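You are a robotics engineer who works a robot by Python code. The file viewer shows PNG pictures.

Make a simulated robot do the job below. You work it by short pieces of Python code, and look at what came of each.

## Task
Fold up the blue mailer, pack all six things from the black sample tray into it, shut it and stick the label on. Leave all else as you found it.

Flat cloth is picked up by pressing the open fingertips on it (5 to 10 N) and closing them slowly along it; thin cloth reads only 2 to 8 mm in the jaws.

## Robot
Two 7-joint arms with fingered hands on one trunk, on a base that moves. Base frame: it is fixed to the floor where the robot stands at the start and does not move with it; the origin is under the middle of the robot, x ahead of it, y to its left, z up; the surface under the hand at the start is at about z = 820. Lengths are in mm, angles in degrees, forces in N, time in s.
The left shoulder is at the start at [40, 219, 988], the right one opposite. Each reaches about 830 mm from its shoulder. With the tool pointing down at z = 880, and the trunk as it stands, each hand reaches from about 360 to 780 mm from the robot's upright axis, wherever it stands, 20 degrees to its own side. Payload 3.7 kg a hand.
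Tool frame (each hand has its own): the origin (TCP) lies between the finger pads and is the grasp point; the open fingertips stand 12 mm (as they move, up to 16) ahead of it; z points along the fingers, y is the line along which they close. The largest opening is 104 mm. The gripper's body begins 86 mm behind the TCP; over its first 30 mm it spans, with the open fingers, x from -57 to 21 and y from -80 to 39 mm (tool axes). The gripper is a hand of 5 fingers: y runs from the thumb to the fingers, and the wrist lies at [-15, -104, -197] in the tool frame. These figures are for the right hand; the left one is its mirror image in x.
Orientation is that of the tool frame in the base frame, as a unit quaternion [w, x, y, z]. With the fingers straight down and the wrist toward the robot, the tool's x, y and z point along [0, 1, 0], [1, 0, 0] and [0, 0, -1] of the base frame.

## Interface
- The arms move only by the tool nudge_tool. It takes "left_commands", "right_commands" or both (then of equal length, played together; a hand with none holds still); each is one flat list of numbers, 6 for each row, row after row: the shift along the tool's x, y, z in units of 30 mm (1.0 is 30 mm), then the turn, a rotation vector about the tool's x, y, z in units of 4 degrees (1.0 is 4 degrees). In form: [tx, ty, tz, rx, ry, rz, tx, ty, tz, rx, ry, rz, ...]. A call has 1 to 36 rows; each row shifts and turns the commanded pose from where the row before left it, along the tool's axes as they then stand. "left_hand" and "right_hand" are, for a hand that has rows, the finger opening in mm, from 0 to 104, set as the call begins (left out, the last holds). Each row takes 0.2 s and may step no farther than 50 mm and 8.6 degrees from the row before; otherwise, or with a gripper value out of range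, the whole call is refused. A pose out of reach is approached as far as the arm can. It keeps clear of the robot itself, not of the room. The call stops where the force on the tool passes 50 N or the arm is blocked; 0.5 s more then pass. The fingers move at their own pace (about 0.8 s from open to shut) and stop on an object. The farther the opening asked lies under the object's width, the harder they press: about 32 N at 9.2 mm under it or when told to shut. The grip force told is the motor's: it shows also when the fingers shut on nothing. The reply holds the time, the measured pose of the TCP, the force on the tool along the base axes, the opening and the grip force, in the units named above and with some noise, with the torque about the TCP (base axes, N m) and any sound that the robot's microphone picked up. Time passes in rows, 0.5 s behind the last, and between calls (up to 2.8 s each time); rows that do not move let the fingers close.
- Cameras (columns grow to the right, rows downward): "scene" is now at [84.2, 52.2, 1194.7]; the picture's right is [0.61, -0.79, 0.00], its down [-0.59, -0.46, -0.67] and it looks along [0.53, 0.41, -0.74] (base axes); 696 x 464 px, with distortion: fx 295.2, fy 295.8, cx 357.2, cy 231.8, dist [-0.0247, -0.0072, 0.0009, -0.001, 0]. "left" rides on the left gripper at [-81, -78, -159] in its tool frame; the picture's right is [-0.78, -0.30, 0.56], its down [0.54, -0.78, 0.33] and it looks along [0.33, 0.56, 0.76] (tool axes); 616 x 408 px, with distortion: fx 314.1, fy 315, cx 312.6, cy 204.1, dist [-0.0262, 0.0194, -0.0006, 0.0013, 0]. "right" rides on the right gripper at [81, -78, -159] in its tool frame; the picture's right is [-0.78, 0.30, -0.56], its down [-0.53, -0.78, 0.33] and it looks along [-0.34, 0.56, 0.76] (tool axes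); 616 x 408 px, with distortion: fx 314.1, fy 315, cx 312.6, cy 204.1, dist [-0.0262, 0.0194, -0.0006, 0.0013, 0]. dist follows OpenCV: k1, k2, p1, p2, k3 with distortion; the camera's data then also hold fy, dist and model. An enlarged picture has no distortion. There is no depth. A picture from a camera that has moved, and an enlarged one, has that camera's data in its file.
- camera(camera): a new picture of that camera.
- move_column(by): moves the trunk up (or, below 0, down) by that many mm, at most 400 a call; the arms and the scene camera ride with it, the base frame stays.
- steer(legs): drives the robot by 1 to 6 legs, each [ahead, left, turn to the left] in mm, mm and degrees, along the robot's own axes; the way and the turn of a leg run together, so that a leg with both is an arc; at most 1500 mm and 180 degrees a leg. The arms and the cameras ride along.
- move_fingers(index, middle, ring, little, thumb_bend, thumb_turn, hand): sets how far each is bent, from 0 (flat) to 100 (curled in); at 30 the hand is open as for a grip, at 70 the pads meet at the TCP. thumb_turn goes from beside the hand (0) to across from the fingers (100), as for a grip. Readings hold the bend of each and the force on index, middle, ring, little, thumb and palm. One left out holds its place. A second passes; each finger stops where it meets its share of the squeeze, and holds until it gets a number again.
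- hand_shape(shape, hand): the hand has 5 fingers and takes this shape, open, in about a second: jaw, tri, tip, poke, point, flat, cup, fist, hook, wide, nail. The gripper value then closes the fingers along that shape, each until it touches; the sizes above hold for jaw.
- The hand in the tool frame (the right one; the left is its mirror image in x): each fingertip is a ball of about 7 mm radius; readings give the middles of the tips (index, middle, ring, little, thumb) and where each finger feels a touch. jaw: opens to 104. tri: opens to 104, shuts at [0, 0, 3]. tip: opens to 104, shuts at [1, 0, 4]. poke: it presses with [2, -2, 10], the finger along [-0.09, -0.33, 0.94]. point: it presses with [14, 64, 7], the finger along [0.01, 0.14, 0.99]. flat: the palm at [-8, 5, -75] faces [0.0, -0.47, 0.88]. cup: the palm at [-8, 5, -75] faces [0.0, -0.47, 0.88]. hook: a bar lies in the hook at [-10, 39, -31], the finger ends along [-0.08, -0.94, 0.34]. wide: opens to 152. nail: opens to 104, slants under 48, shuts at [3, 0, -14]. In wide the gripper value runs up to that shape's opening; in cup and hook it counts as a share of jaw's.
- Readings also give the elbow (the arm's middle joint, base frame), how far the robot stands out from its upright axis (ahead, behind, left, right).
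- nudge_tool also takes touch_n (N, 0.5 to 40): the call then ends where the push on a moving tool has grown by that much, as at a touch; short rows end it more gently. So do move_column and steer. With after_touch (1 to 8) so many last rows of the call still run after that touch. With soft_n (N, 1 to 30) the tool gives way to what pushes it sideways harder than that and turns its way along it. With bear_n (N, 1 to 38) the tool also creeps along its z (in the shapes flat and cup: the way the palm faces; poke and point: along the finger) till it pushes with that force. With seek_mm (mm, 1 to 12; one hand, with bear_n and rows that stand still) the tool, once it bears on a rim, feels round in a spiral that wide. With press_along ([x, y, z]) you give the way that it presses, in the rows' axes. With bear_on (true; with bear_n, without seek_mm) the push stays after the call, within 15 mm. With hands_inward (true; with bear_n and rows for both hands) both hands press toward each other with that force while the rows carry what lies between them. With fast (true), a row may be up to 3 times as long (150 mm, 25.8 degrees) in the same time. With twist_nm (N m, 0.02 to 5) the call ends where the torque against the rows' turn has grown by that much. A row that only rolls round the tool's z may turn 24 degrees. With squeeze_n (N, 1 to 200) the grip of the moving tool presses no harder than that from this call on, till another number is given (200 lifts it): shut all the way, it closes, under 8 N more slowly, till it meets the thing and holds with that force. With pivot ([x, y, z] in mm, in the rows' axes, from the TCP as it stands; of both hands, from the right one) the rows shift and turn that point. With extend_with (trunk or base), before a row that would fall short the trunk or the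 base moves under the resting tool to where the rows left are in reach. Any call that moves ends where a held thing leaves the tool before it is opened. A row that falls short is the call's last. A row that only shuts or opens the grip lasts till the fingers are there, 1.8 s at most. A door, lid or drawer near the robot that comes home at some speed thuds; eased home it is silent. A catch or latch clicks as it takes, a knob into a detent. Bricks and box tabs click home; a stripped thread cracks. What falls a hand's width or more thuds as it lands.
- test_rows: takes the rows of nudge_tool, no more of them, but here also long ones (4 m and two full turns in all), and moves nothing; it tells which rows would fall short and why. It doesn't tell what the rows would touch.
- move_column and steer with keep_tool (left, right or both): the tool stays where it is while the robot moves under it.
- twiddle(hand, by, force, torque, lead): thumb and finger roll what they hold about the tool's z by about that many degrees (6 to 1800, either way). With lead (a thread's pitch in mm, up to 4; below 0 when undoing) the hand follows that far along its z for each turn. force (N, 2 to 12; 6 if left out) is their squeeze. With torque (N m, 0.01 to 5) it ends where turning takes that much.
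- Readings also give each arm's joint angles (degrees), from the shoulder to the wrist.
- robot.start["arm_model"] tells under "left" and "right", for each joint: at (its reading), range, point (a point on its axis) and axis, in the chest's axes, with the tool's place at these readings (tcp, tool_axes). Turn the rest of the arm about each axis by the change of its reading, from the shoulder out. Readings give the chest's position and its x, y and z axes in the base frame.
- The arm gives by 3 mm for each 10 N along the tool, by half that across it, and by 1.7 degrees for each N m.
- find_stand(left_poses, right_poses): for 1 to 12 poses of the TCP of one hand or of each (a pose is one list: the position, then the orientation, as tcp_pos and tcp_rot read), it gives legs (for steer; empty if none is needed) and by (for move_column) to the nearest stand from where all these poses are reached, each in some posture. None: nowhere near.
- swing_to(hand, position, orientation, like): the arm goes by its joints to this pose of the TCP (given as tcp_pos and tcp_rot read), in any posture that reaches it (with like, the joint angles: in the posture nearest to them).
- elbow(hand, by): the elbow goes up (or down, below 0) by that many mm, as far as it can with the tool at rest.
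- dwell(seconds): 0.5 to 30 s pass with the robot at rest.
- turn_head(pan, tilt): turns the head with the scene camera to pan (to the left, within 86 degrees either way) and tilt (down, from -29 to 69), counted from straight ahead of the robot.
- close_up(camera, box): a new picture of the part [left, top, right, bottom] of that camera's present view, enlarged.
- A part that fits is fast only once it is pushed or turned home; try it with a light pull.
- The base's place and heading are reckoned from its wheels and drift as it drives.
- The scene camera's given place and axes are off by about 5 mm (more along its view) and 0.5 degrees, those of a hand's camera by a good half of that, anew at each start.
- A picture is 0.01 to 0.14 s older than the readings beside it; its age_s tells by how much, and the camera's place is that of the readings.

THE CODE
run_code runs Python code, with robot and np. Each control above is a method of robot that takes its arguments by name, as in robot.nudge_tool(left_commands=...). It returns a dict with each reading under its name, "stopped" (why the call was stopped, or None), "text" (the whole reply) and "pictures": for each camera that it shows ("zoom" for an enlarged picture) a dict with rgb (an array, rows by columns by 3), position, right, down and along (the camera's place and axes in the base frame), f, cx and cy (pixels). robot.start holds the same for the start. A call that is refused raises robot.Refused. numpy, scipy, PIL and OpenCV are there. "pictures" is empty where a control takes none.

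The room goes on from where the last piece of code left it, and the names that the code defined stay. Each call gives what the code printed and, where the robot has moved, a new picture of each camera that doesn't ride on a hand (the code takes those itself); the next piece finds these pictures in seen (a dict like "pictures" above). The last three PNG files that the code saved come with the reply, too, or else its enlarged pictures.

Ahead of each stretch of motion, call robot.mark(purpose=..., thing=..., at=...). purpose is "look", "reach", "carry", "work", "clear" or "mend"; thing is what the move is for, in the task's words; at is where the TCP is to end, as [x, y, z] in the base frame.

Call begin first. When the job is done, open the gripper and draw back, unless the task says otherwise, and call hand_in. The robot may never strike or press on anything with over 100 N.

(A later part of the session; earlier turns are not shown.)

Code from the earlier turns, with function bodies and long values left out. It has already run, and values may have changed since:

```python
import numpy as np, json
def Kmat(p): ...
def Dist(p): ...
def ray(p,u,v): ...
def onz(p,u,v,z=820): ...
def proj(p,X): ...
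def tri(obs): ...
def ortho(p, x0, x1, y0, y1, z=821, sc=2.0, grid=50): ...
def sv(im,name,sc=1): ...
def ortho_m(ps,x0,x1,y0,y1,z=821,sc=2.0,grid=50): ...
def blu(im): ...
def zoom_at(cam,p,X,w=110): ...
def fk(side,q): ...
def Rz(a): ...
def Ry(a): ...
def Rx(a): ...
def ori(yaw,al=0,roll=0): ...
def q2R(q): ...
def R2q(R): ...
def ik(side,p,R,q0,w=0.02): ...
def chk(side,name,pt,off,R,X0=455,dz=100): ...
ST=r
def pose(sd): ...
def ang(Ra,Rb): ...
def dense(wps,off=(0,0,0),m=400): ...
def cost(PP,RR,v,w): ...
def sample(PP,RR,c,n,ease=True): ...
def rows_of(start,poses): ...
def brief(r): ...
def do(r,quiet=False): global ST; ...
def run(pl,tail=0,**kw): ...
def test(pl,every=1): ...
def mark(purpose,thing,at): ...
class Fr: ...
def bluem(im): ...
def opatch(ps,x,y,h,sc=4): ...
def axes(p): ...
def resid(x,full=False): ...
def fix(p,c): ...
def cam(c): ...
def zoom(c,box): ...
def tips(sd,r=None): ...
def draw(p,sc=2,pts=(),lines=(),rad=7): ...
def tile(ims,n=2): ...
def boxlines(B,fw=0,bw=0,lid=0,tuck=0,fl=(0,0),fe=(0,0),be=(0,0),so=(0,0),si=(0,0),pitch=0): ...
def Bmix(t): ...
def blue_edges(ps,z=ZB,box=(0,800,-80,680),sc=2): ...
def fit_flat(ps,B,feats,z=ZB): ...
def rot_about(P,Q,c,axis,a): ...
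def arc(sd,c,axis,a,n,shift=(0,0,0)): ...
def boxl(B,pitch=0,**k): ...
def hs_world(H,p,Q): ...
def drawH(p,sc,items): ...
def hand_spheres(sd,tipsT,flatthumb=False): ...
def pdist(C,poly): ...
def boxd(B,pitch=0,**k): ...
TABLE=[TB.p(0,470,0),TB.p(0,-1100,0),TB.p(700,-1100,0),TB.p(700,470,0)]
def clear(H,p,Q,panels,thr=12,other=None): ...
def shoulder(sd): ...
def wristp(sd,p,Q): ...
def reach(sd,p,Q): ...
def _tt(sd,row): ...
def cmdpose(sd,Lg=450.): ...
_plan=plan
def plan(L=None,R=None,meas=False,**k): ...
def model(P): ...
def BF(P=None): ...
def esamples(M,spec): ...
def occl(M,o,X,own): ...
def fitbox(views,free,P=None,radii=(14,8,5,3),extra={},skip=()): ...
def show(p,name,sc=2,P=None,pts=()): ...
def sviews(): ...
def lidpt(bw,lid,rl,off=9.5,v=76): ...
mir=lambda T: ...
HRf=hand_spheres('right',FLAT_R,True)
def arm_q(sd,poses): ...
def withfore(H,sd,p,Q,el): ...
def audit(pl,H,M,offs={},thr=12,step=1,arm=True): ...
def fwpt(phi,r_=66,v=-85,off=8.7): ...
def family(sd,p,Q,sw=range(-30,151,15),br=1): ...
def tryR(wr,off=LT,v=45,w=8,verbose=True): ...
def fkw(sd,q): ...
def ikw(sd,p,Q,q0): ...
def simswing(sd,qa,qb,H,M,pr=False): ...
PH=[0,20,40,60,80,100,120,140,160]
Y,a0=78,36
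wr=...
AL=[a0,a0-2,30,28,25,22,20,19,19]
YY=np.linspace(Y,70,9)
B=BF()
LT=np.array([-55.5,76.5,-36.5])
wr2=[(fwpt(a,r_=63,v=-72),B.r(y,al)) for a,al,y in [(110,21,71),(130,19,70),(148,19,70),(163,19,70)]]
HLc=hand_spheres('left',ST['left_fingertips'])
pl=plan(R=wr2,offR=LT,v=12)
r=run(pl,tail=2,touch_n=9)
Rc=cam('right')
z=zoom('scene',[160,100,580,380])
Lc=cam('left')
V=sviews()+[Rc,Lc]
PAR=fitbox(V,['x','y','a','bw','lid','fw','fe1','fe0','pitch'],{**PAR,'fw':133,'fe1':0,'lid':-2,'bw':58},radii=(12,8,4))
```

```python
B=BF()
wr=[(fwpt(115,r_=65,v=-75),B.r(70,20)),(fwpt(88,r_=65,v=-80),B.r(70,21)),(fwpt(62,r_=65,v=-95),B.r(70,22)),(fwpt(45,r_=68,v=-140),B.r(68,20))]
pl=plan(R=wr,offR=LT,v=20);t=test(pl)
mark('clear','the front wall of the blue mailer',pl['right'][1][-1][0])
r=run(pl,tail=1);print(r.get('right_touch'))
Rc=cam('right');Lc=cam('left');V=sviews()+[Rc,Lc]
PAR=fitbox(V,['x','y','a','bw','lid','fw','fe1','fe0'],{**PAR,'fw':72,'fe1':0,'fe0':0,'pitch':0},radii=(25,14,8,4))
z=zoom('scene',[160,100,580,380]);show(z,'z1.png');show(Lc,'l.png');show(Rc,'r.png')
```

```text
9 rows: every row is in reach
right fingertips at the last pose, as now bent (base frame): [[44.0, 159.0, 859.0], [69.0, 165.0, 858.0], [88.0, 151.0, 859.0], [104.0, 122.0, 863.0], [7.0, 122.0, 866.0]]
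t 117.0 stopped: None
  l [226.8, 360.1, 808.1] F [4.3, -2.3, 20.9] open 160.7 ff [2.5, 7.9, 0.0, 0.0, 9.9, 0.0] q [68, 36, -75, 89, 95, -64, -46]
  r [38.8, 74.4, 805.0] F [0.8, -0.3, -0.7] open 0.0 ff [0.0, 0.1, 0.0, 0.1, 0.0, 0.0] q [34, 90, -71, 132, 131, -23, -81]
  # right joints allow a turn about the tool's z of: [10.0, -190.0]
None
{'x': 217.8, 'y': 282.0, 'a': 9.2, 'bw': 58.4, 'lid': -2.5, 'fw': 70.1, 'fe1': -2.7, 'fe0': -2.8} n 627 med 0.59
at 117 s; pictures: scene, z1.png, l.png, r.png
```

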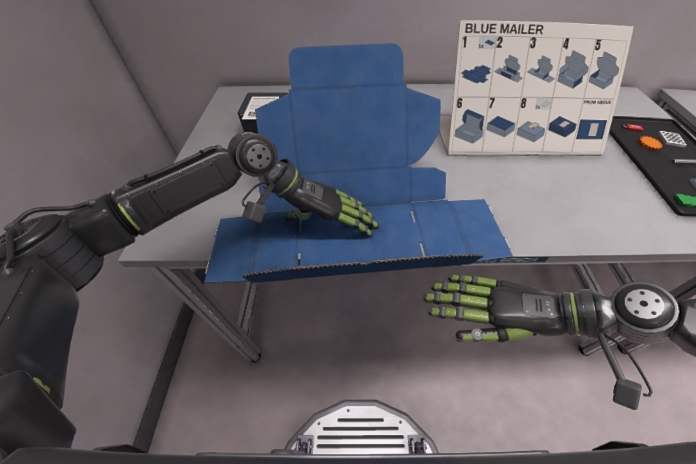

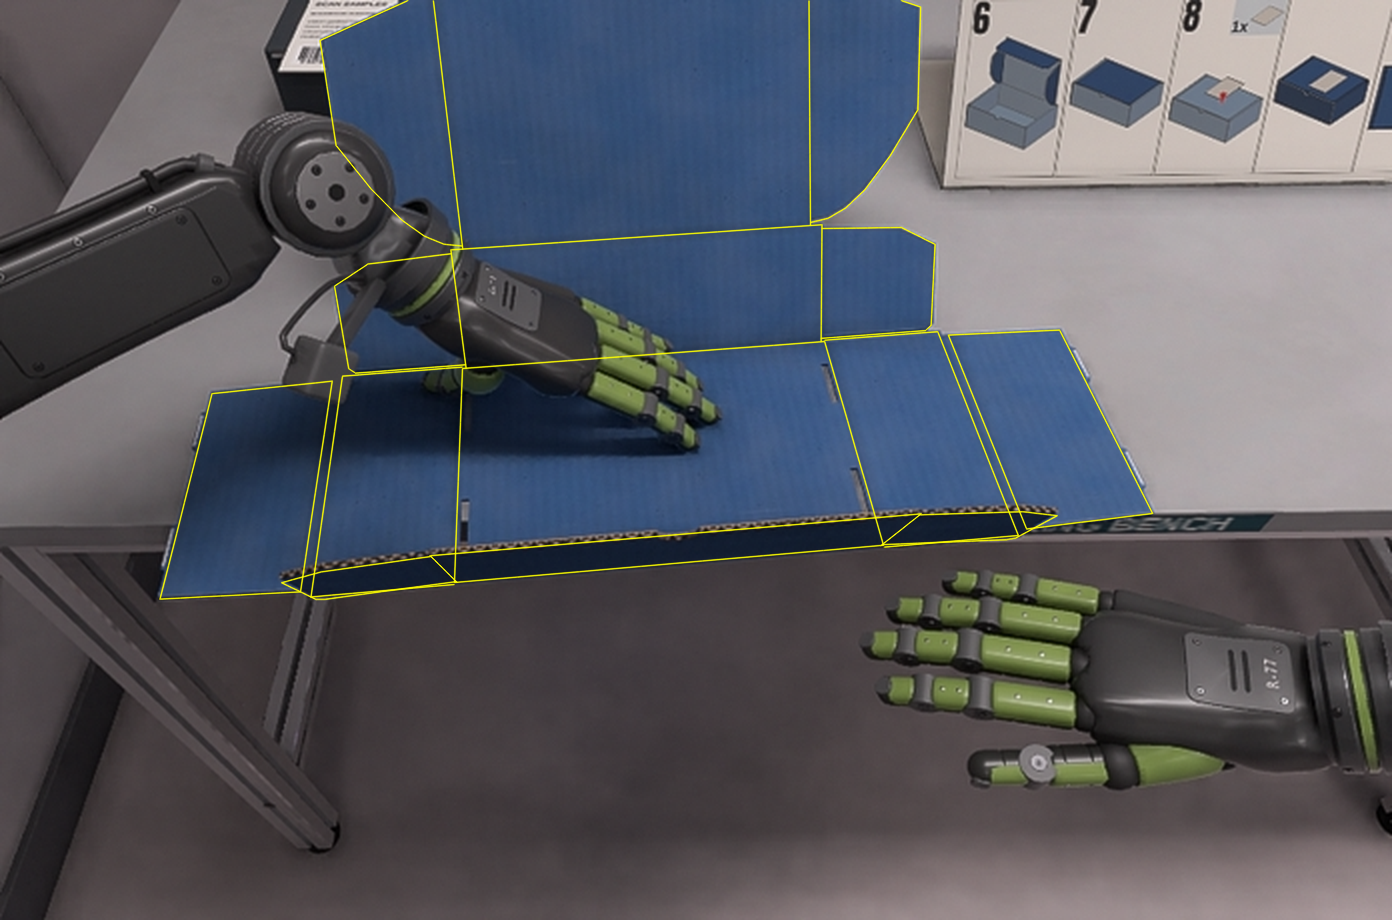

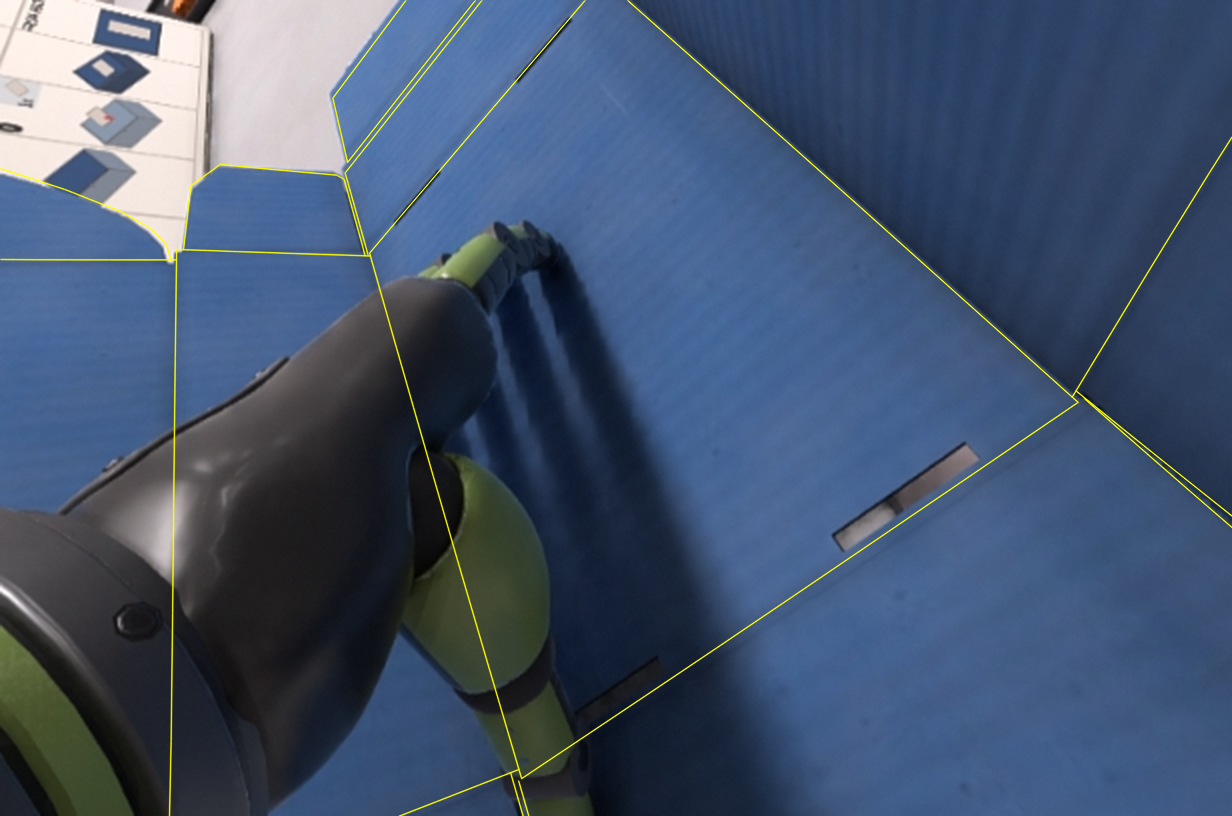

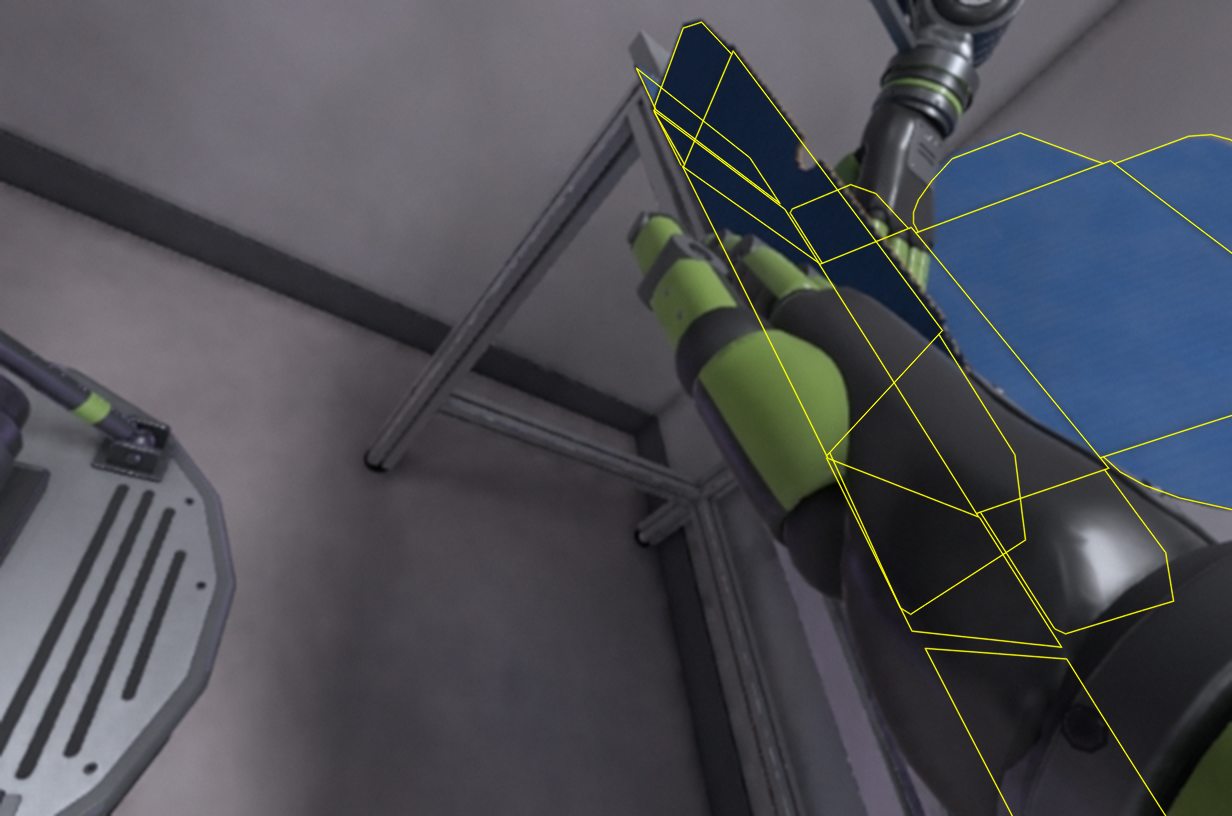

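```python
B=BF();print(ST['right_fingertips'])
HRf=hand_spheres('right',ST['right_fingertips'],True);TR=np.array(ST['right_fingertips'])
def earframe(which,side,phi,eps):
    """which -1 front, +1 back; side +1 left, -1 right. returns root, a-dir, b-dir, outer normal in box axes"""
    f=np.radians(phi);e=np.radians(eps)
    ad=np.array([which*np.cos(f),0,np.sin(f)]);nin=np.array([-which*np.sin(f),0,np.cos(f)]);out=np.array([0,side,0.])
    bd=np.cos(e)*out+np.sin(e)*nin;no=np.sin(e)*out-np.cos(e)*nin
    return np.array([which*84.2,side*125.,1.2]),ad,bd,no
def earpt(which,side,phi,eps,a=32,b=67,off=8.7):
    o,ad,bd,no=earframe(which,side,phi,eps);return B.p(*(o+a*ad+b*bd+off*no))
def mind(H,p,Q,polys,excl=()):
    C,Rr=hs_world(H,p,Q);ok=np.array([h[0] not in excl for h in H]);best=(1e9,'')
    for n,poly in polys.items():
        d=(pdist(C,poly)-Rr-1.2)[ok];i=np.argmin(d)
        if d[i]<best[0]: best=(d[i],n+':'+[h[0] for h in H if h[0] not in excl][i])
    return best
FN=['index','middle','ring','little','thumb']
def earsearch(sd,H,T,which,phi0,EPS,other,yaws,als,dphi=12):
    side=1 if sd=='left' else -1;key=('fe' if which<0 else 'be')+('0' if side>0 else '1');wk='fw' if which<0 else 'bw';res={}
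    for eps in EPS:
        phi=phi0+dphi*np.cos(np.radians(eps));M=model({**PAR,wk:phi,key:eps});M['table']=TABLE;out=[]
        for k in range(4):
            for y in yaws:
                for al in als:
                    Q=B.r(y,al);p=earpt(which,side,phi,eps)-Q@T[k]
                    if reach(sd,p,Q)>598: continue
                    d=mind(H,p,Q,M,(FN[k],));d2=mind(H,p,Q,M,tuple(set(h[0] for h in H)-{FN[k]}))
                    C,Rr=hs_world(H,p,Q);C2,R2=hs_world(*other);do_=(np.linalg.norm(C[:,None]-C2[None],axis=2)-Rr[:,None]-R2[None]).min()
                    if d[0]>0 and d2[0]>-4 and do_>8: out.append((FN[k][0],y,al,round(d[0])))
        res[eps]=out;s_={}
        for k,y,al,d in out: s_.setdefault((k,al),[]).append(y)
        print(eps,{f'{k}{al}':(min(v),max(v)) for (k,al),v in s_.items()})
    return res
HLc=hand_spheres('left',ST['left_fingertips'])
RS=earsearch('right',HRf,TR,-1,70,[0,30,60,90,120,135,155],(HLc,*pose('left')),range(30,131,10),[15,0,-20])
RS=earsearch('right',HRf,TR,1,59,[0,30,60,90,120,135,155],(HLc,*pose('left')),range(30,131,10),[15,0,-20])
```

```text
[[12.4, 95.6, -24.9], [-11.4, 106.2, -19.9], [-33.3, 98.8, -24.3], [-54.5, 75.0, -36.4], [40.0, 56.7, -47.4]]
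0 {'i15': (60, 90), 'i0': (60, 90), 'i-20': (60, 80), 'm15': (30, 100), 'm0': (30, 100), 'm-20': (30, 90), 'r15': (30, 100), 'r0': (30, 100), 'r-20': (30, 90), 'l-20': (40, 100), 'l15': (50, 110), 'l0': (50, 100)}
30 {'i15': (30, 120), 'i0': (30, 120), 'i-20': (30, 110), 'm15': (30, 130), 'm0': (30, 130), 'm-20': (30, 120), 'r0': (50, 130), 'r-20': (50, 130), 'r15': (60, 130), 'l-20': (70, 130), 'l15': (80, 130), 'l0': (80, 130)}
60 {'i15': (30, 120), 'i0': (30, 130), 'i-20': (30, 130), 'm15': (40, 120), 'm0': (40, 130), 'm-20': (50, 130), 'r0': (80, 130), 'r-20': (80, 130), 'r15': (90, 130), 'l-20': (100, 130), 'l0': (110, 130), 'l15': (120, 130)}
90 {'i15': (40, 100), 'i0': (40, 90), 'i-20': (50, 80), 'm15': (70, 120), 'm0': (70, 130), 'm-20': (80, 130), 'r0': (110, 130), 'r-20': (110, 130), 'r15': (120, 130)}
120 {'i0': (30, 130), 'i-20': (30, 100), 'i15': (60, 130), 'm15': (100, 130), 'm0': (100, 130), 'm-20': (100, 130)}
135 {'i0': (30, 130), 'i-20': (30, 130), 'i15': (80, 130), 'm15': (110, 130), 'm0': (110, 130), 'm-20': (110, 130)}
155 {'i-20': (30, 130), 'i15': (90, 130), 'i0': (90, 130), 'm15': (130, 130), 'm0': (130, 130), 'm-20': (130, 130)}
0 {'m15': (80, 80), 'm-20': (100, 100), 'r-20': (110, 110)}
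30 {'i15': (50, 80), 'i0': (60, 90), 'i-20': (70, 100), 'm15': (50, 90), 'm0': (50, 90), 'm-20': (70, 110), 'r15': (50, 70), 'r0': (60, 80), 'r-20': (80, 80), 'l15': (70, 80), 'l0': (80, 90)}
60 {'i15': (30, 90), 'i0': (30, 90), 'i-20': (30, 100), 'm15': (30, 90), 'm0': (30, 100), 'm-20': (30, 120), 'r15': (30, 40), 'r0': (30, 40), 'r-20': (30, 130), 'l15': (30, 50), 'l0': (40, 50), 'l-20': (50, 60)}
90 {'i15': (30, 60), 'i0': (30, 60), 'i-20': (30, 70), 'm15': (30, 100), 'm0': (30, 110), 'm-20': (30, 100), 'r-20': (100, 130), 'r15': (110, 110), 'r0': (110, 120), 'l-20': (30, 130), 'l15': (110, 120), 'l0': (130, 130)}
120 {'i15': (30, 30), 'i0': (30, 30), 'i-20': (30, 40), 'm15': (30, 80), 'm0': (30, 80), 'm-20': (30, 80), 'r15': (80, 110), 'r0': (90, 120), 'r-20': (90, 120), 'l15': (80, 120), 'l0': (110, 130), 'l-20': (120, 130)}
135 {'m15': (30, 70), 'm0': (30, 70), 'm-20': (30, 70), 'r15': (70, 100), 'r0': (70, 110), 'r-20': (80, 110), 'l15': (60, 110), 'l0': (90, 120), 'l-20': (110, 130)}
155 {'m15': (30, 50), 'm0': (30, 60), 'm-20': (30, 60), 'r15': (30, 90), 'r0': (40, 90), 'r-20': (50, 100), 'l15': (90, 110), 'l0': (90, 120), 'l-20': (100, 130)}
at 117 s; pictures: none, as the robot has not moved
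```

```python
def earpose(T,which,side,phi0,eps,k,yaw,al,a=30,b=66,off=8.7,dphi=12):
    phi=phi0+dphi*np.cos(np.radians(eps));Q=B.r(yaw,al);return earpt(which,side,phi,eps,a,b,off)-Q@T[k],Q
sch=[(0,2,55,12),(25,2,60,9),(55,1,70,6),(85,1,82,4),(110,0,90,2)]
W=[earpose(TR,-1,-1,70,e,k,y,al) for e,k,y,al in sch]
Q0=B.r(57,14);pre=(earpt(-1,-1,70,0,30,62,24)-Q0@TR[2],Q0)
pl=plan(R=[pre]+W,v=14,w=3.5);t=test(pl)
audit(pl,{'left':HLc,'right':HRf},{k:v for k,v in model(PAR).items() if k!='fe1'},{'right':TR[1]},step=2,arm=False)
W2=[earpose(TR,-1,-1,70,e,k,y,al) for e,k,y,al in[(125,0,96,1),(140,0,102,0),(160,0,106,0)]]
pl2=_plan(R=W2,v=5,start={'right':pl['right'][1][-1]});test({'right':(pl['right'][0],pl['right'][1]+pl2['right'][1][::2])})
```

```text
22 rows: every row is in reach
right fingertips at the last pose, as now bent (base frame): [[199.0, 167.0, 876.0], [220.0, 181.0, 871.0], [243.0, 177.0, 875.0], [268.0, 157.0, 886.0], [177.0, 124.0, 896.0]]
0  r [-165  -98   36] r286  |
2  r [-161 -125   29] r294  |
4  r [-149 -154   23] r303  |
6  r [-121 -170   22] r305  |
8  r [ -97 -171   29] r319  |
10  r [ -76 -170   33] r346  |
12  r [ -56 -170   38] r375  |
14  r [ -41 -167   44] r405  |
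16  r [ -35 -148   50] r423  |
18  r [ -26 -126   51] r442  |
20  r [ -16 -105   51] r457  |
29 rows: every row is in reach
right fingertips at the last pose, as now bent (base frame): [[156.0, 206.0, 863.0], [172.0, 225.0, 858.0], [195.0, 227.0, 862.0], [225.0, 215.0, 874.0], [147.0, 159.0, 885.0]]
at 117 s; pictures: scene
```

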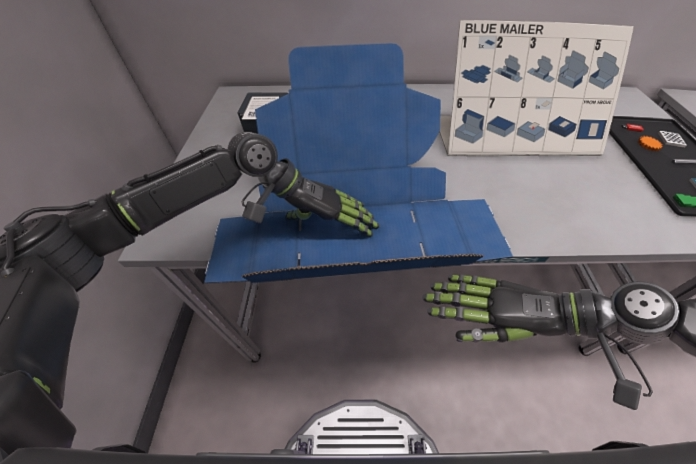

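```python
mark('work','the front right ear of the blue mailer',pl['right'][1][-1][0])
r=run(pl,tail=1);print(r.get('right_touch'))
Rc=cam('right');Lc=cam('left');V=sviews()+[Rc,Lc]
PAR=fitbox(V,['x','y','a','bw','lid','fw','fe1'],{**PAR,'fw':66,'fe1':110},radii=(20,12,8,4))
z=zoom('scene',[260,120,560,320]);show(z,'z1.png');show(Lc,'l.png');show(Rc,'r.png')
```

```text
t 122.5 stopped: None
  l [227.1, 360.3, 808.5] F [3.1, -3.5, 20.4] open 160.6 ff [2.2, 7.8, 0.0, 0.1, 9.6, 0.0] q [68, 36, -75, 89, 96, -65, -46]
  r [224.0, 75.8, 846.8] F [0.0, -0.6, 0.3] open 95.9 ff [0.6, 0.1, 0.0, 0.0, 0.0, 0.0] q [60, 51, -58, 90, 106, -80, -64]
  # right joints allow a turn about the tool's z of: [200.0, -130.0]
[[16.4, 105.0, -23.2], None, None, None, None]
{'x': 217.7, 'y': 282.7, 'a': 9.1, 'bw': 58.1, 'lid': -2.1, 'fw': 66.7, 'fe1': 112.7} n 590 med 0.46
at 123 s; pictures: scene, z1.png, l.png, r.png
```

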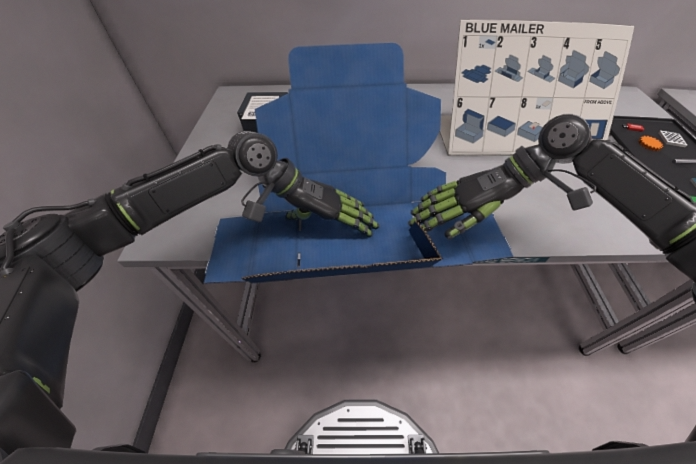

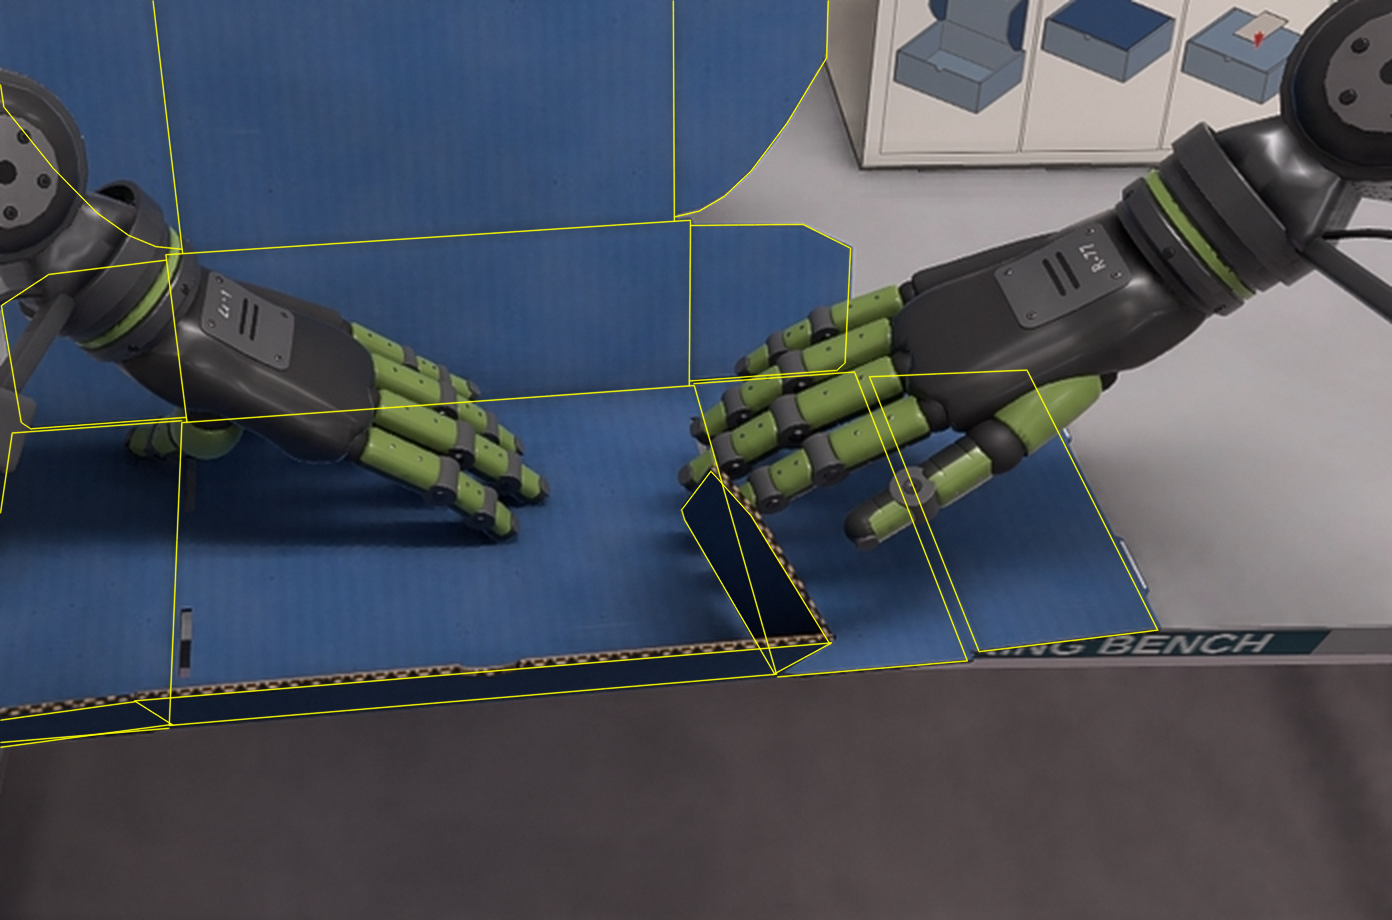

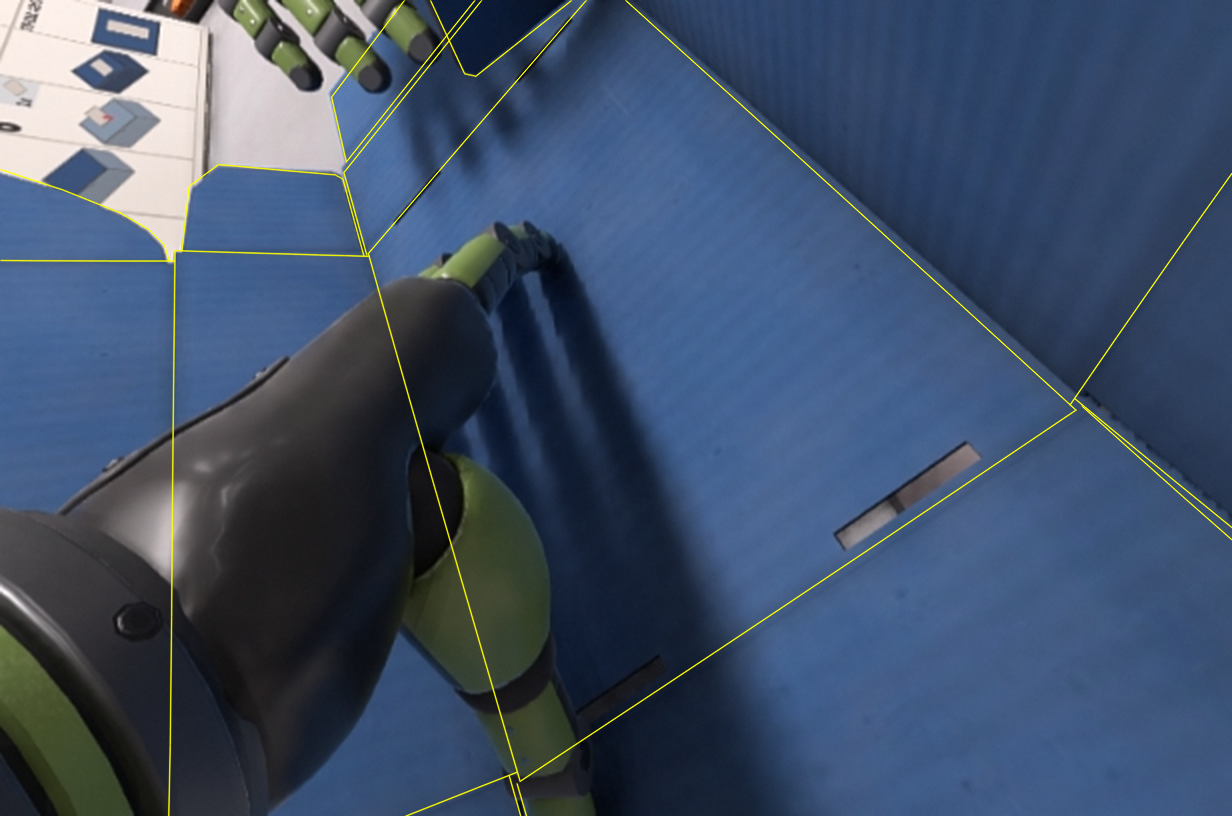

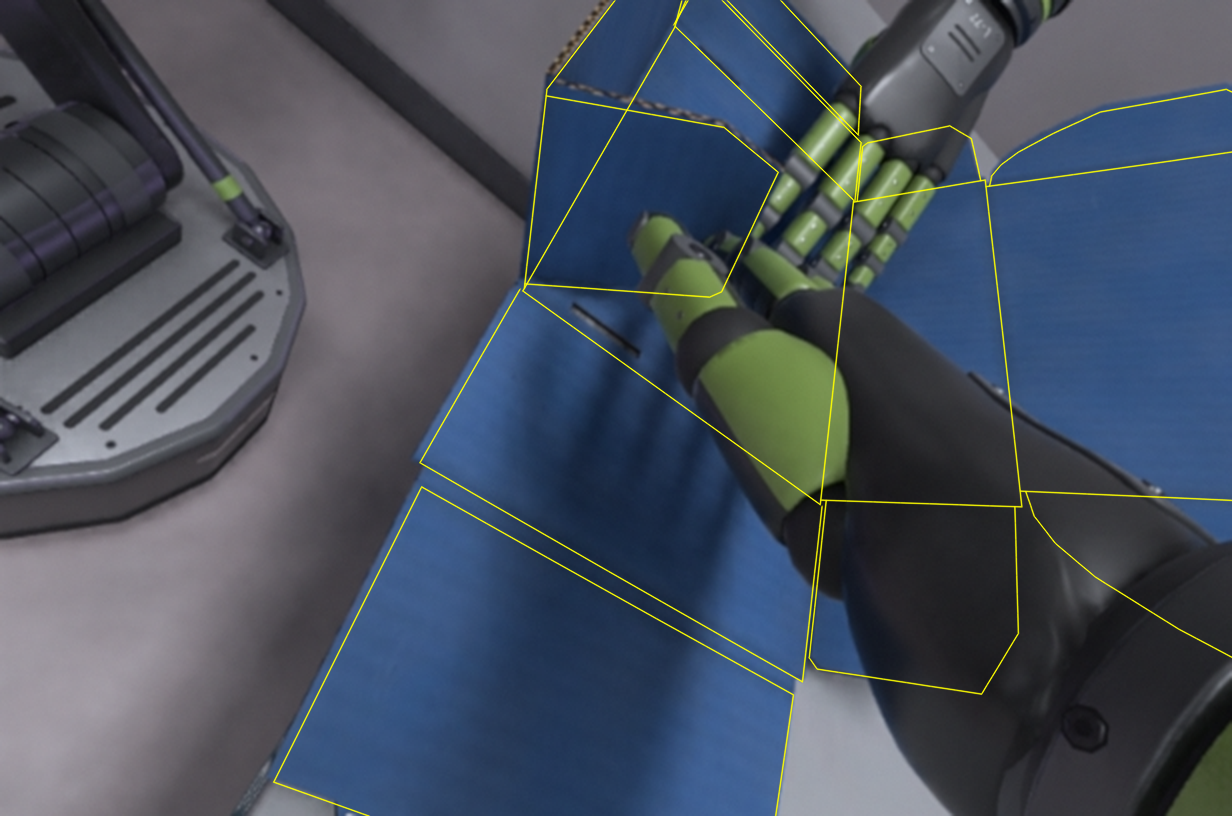

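```python
B=BF()
W2=[earpose(TR,-1,-1,70,e,k,y,al,b=64,dphi=7) for e,k,y,al in[(128,0,96,1),(145,0,102,0),(165,0,107,0)]]
pl=plan(R=W2,v=7,w=3)
mark('work','the front right ear of the blue mailer',pl['right'][1][-1][0])
r=run(pl,tail=1,touch_n=4);print(r.get('right_touch'))
Rc=cam('right');Lc=cam('left');V=sviews()+[Rc,Lc]
PAR=fitbox(V,['x','y','a','bw','lid','fw','fe1'],{**PAR,'fw':58,'fe1':150},radii=(25,14,8,4))
z=zoom('scene',[260,120,560,320]);show(z,'z1.png');show(Lc,'l.png');show(Rc,'r.png')
```

```text
t 125.7 stopped: None
  l [227.1, 360.4, 808.5] F [2.5, -4.6, 19.4] open 160.5 ff [2.3, 7.8, 0.1, 0.0, 9.6, 0.0] q [68, 36, -75, 89, 95, -65, -46]
  r [207.1, 125.5, 833.3] F [0.5, 0.6, 0.6] open 0.0 ff [0.6, 0.1, 0.1, 0.0, 0.0, 0.0] q [62, 42, -61, 89, 104, -86, -71]
  # right joints allow a turn about the tool's z of: [210.0, -120.0]
[[15.9, 103.8, -23.1], None, None, None, None]
{'x': 217.3, 'y': 282.8, 'a': 9.0, 'bw': 57.1, 'lid': -0.9, 'fw': 62.2, 'fe1': 164.4} n 616 med 0.46
at 126 s; pictures: scene, z1.png, l.png, r.png
```

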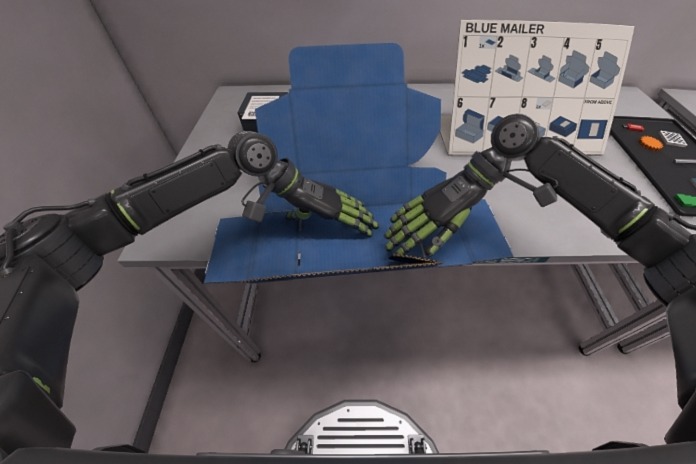

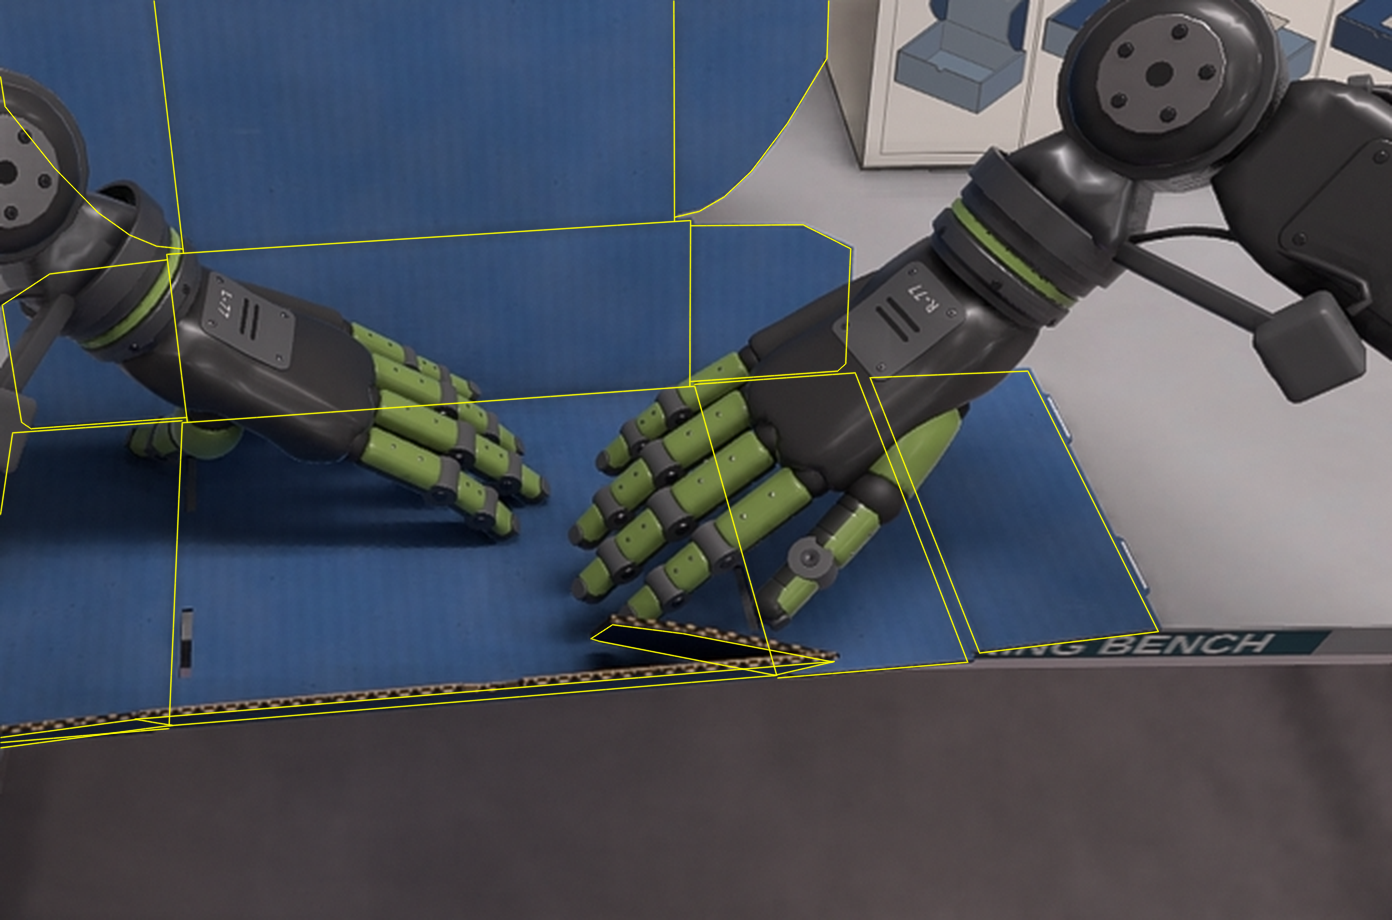

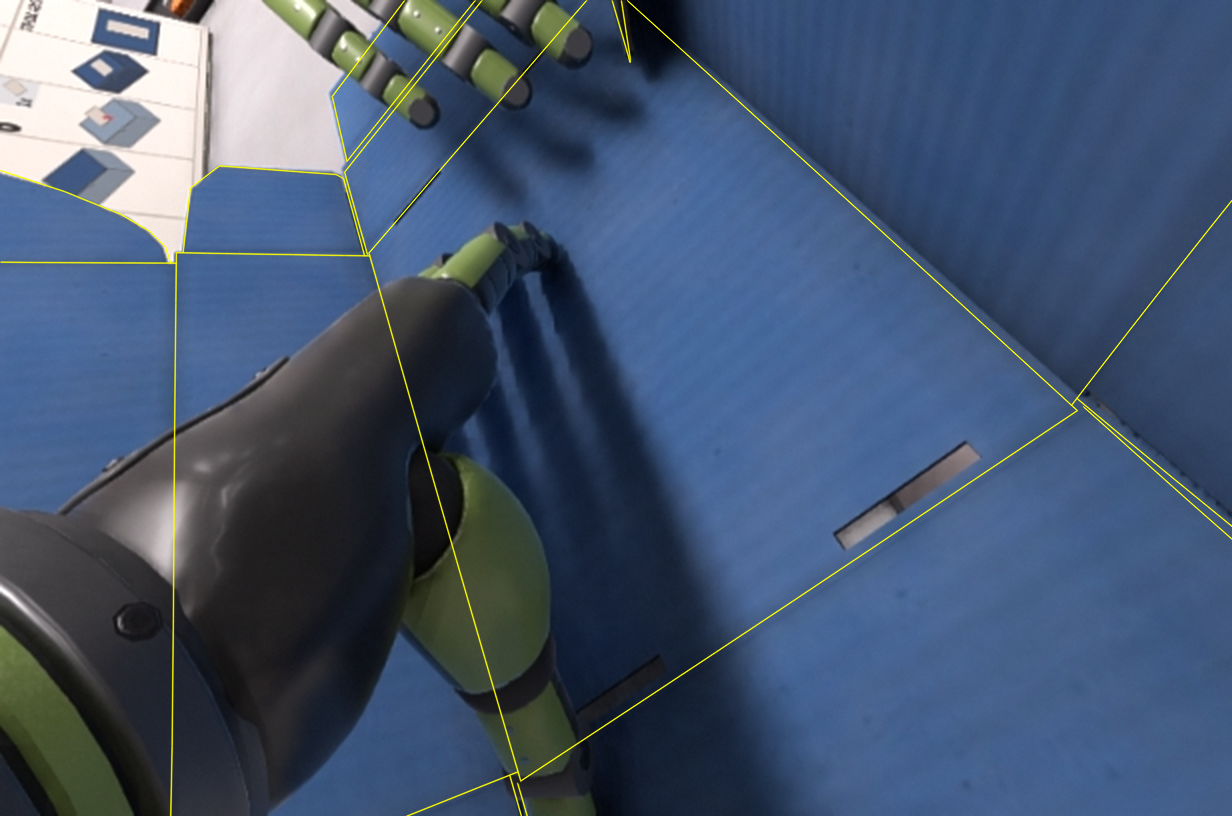

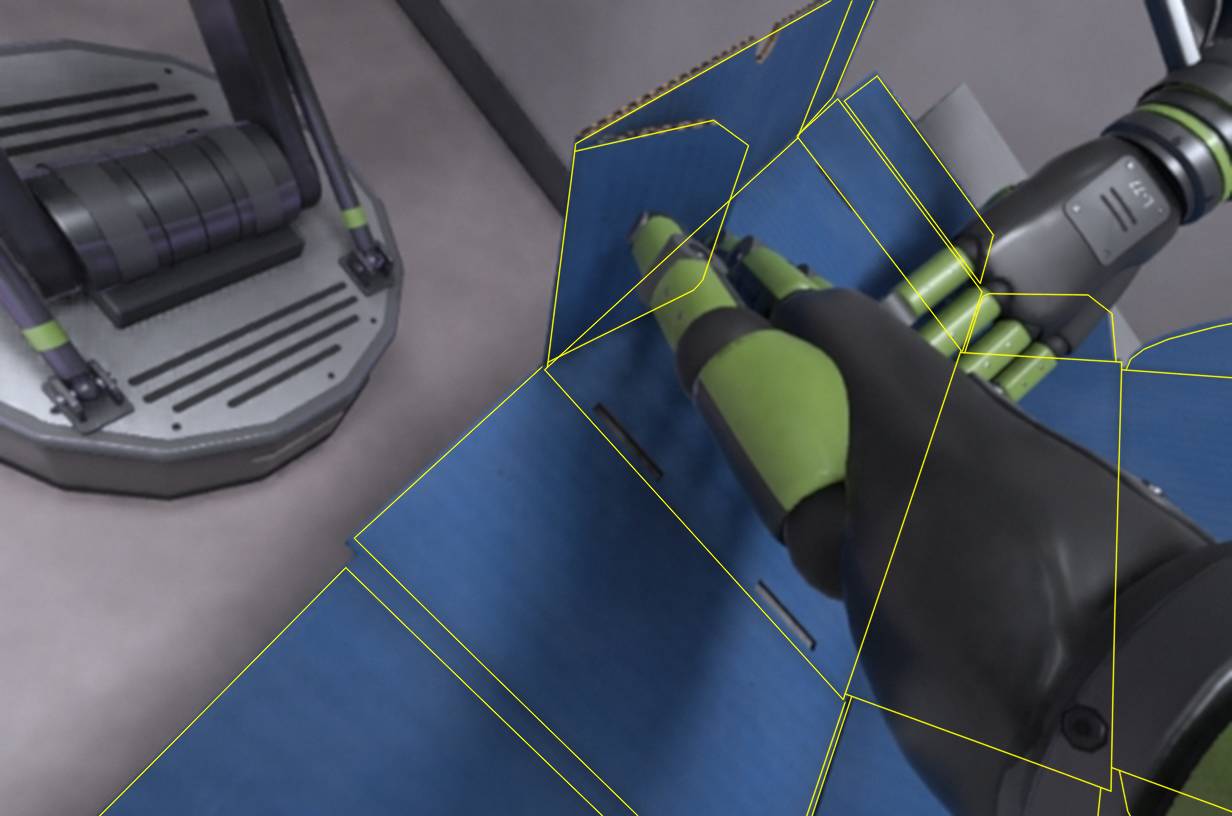

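```python
import inspect
print(PAR)
print(pose('left'),pose('right'))
ps=cam('scene'); pl_=cam('left'); pr_=cam('right')
sv(ps['rgb'],'a.png',1.5)
sv(pl_['rgb'],'b.png',1.5)
sv(pr_['rgb'],'c.png',1.5)
```

```text
{'x': 217.32733676963295, 'y': 282.82914781994515, 'a': 9.004637387116977, 'fw': 62.211286784446706, 'bw': 57.104229235075714, 'lid': -0.8583363342718071, 'tuck': 0, 'fl0': -1.1683639399964043, 'fl1': 0, 'fe0': -2.781556042095225, 'fe1': 164.43680327667087, 'be0': 0.32628606866973214, 'be1': 0, 'so0': 0, 'so1': 0, 'si0': 0, 'si1': 0, 'pitch': 0}
(array([227.1, 360.4, 808.5]), array([[ 0.99855873,  0.04847461,  0.02303625],
       [ 0.04751376, -0.99804628,  0.04057166],
       [ 0.02495794, -0.03941865, -0.99891104]])) (array([207.1, 125.5, 833.3]), array([[-8.98677277e-01, -4.38606147e-01, -1.94936065e-03],
       [-4.38606147e-01,  8.98679278e-01, -4.50314319e-04],
       [ 1.94936065e-03,  4.50314319e-04, -9.99997999e-01]]))
at 126 s; pictures: a.png, b.png, c.png
```

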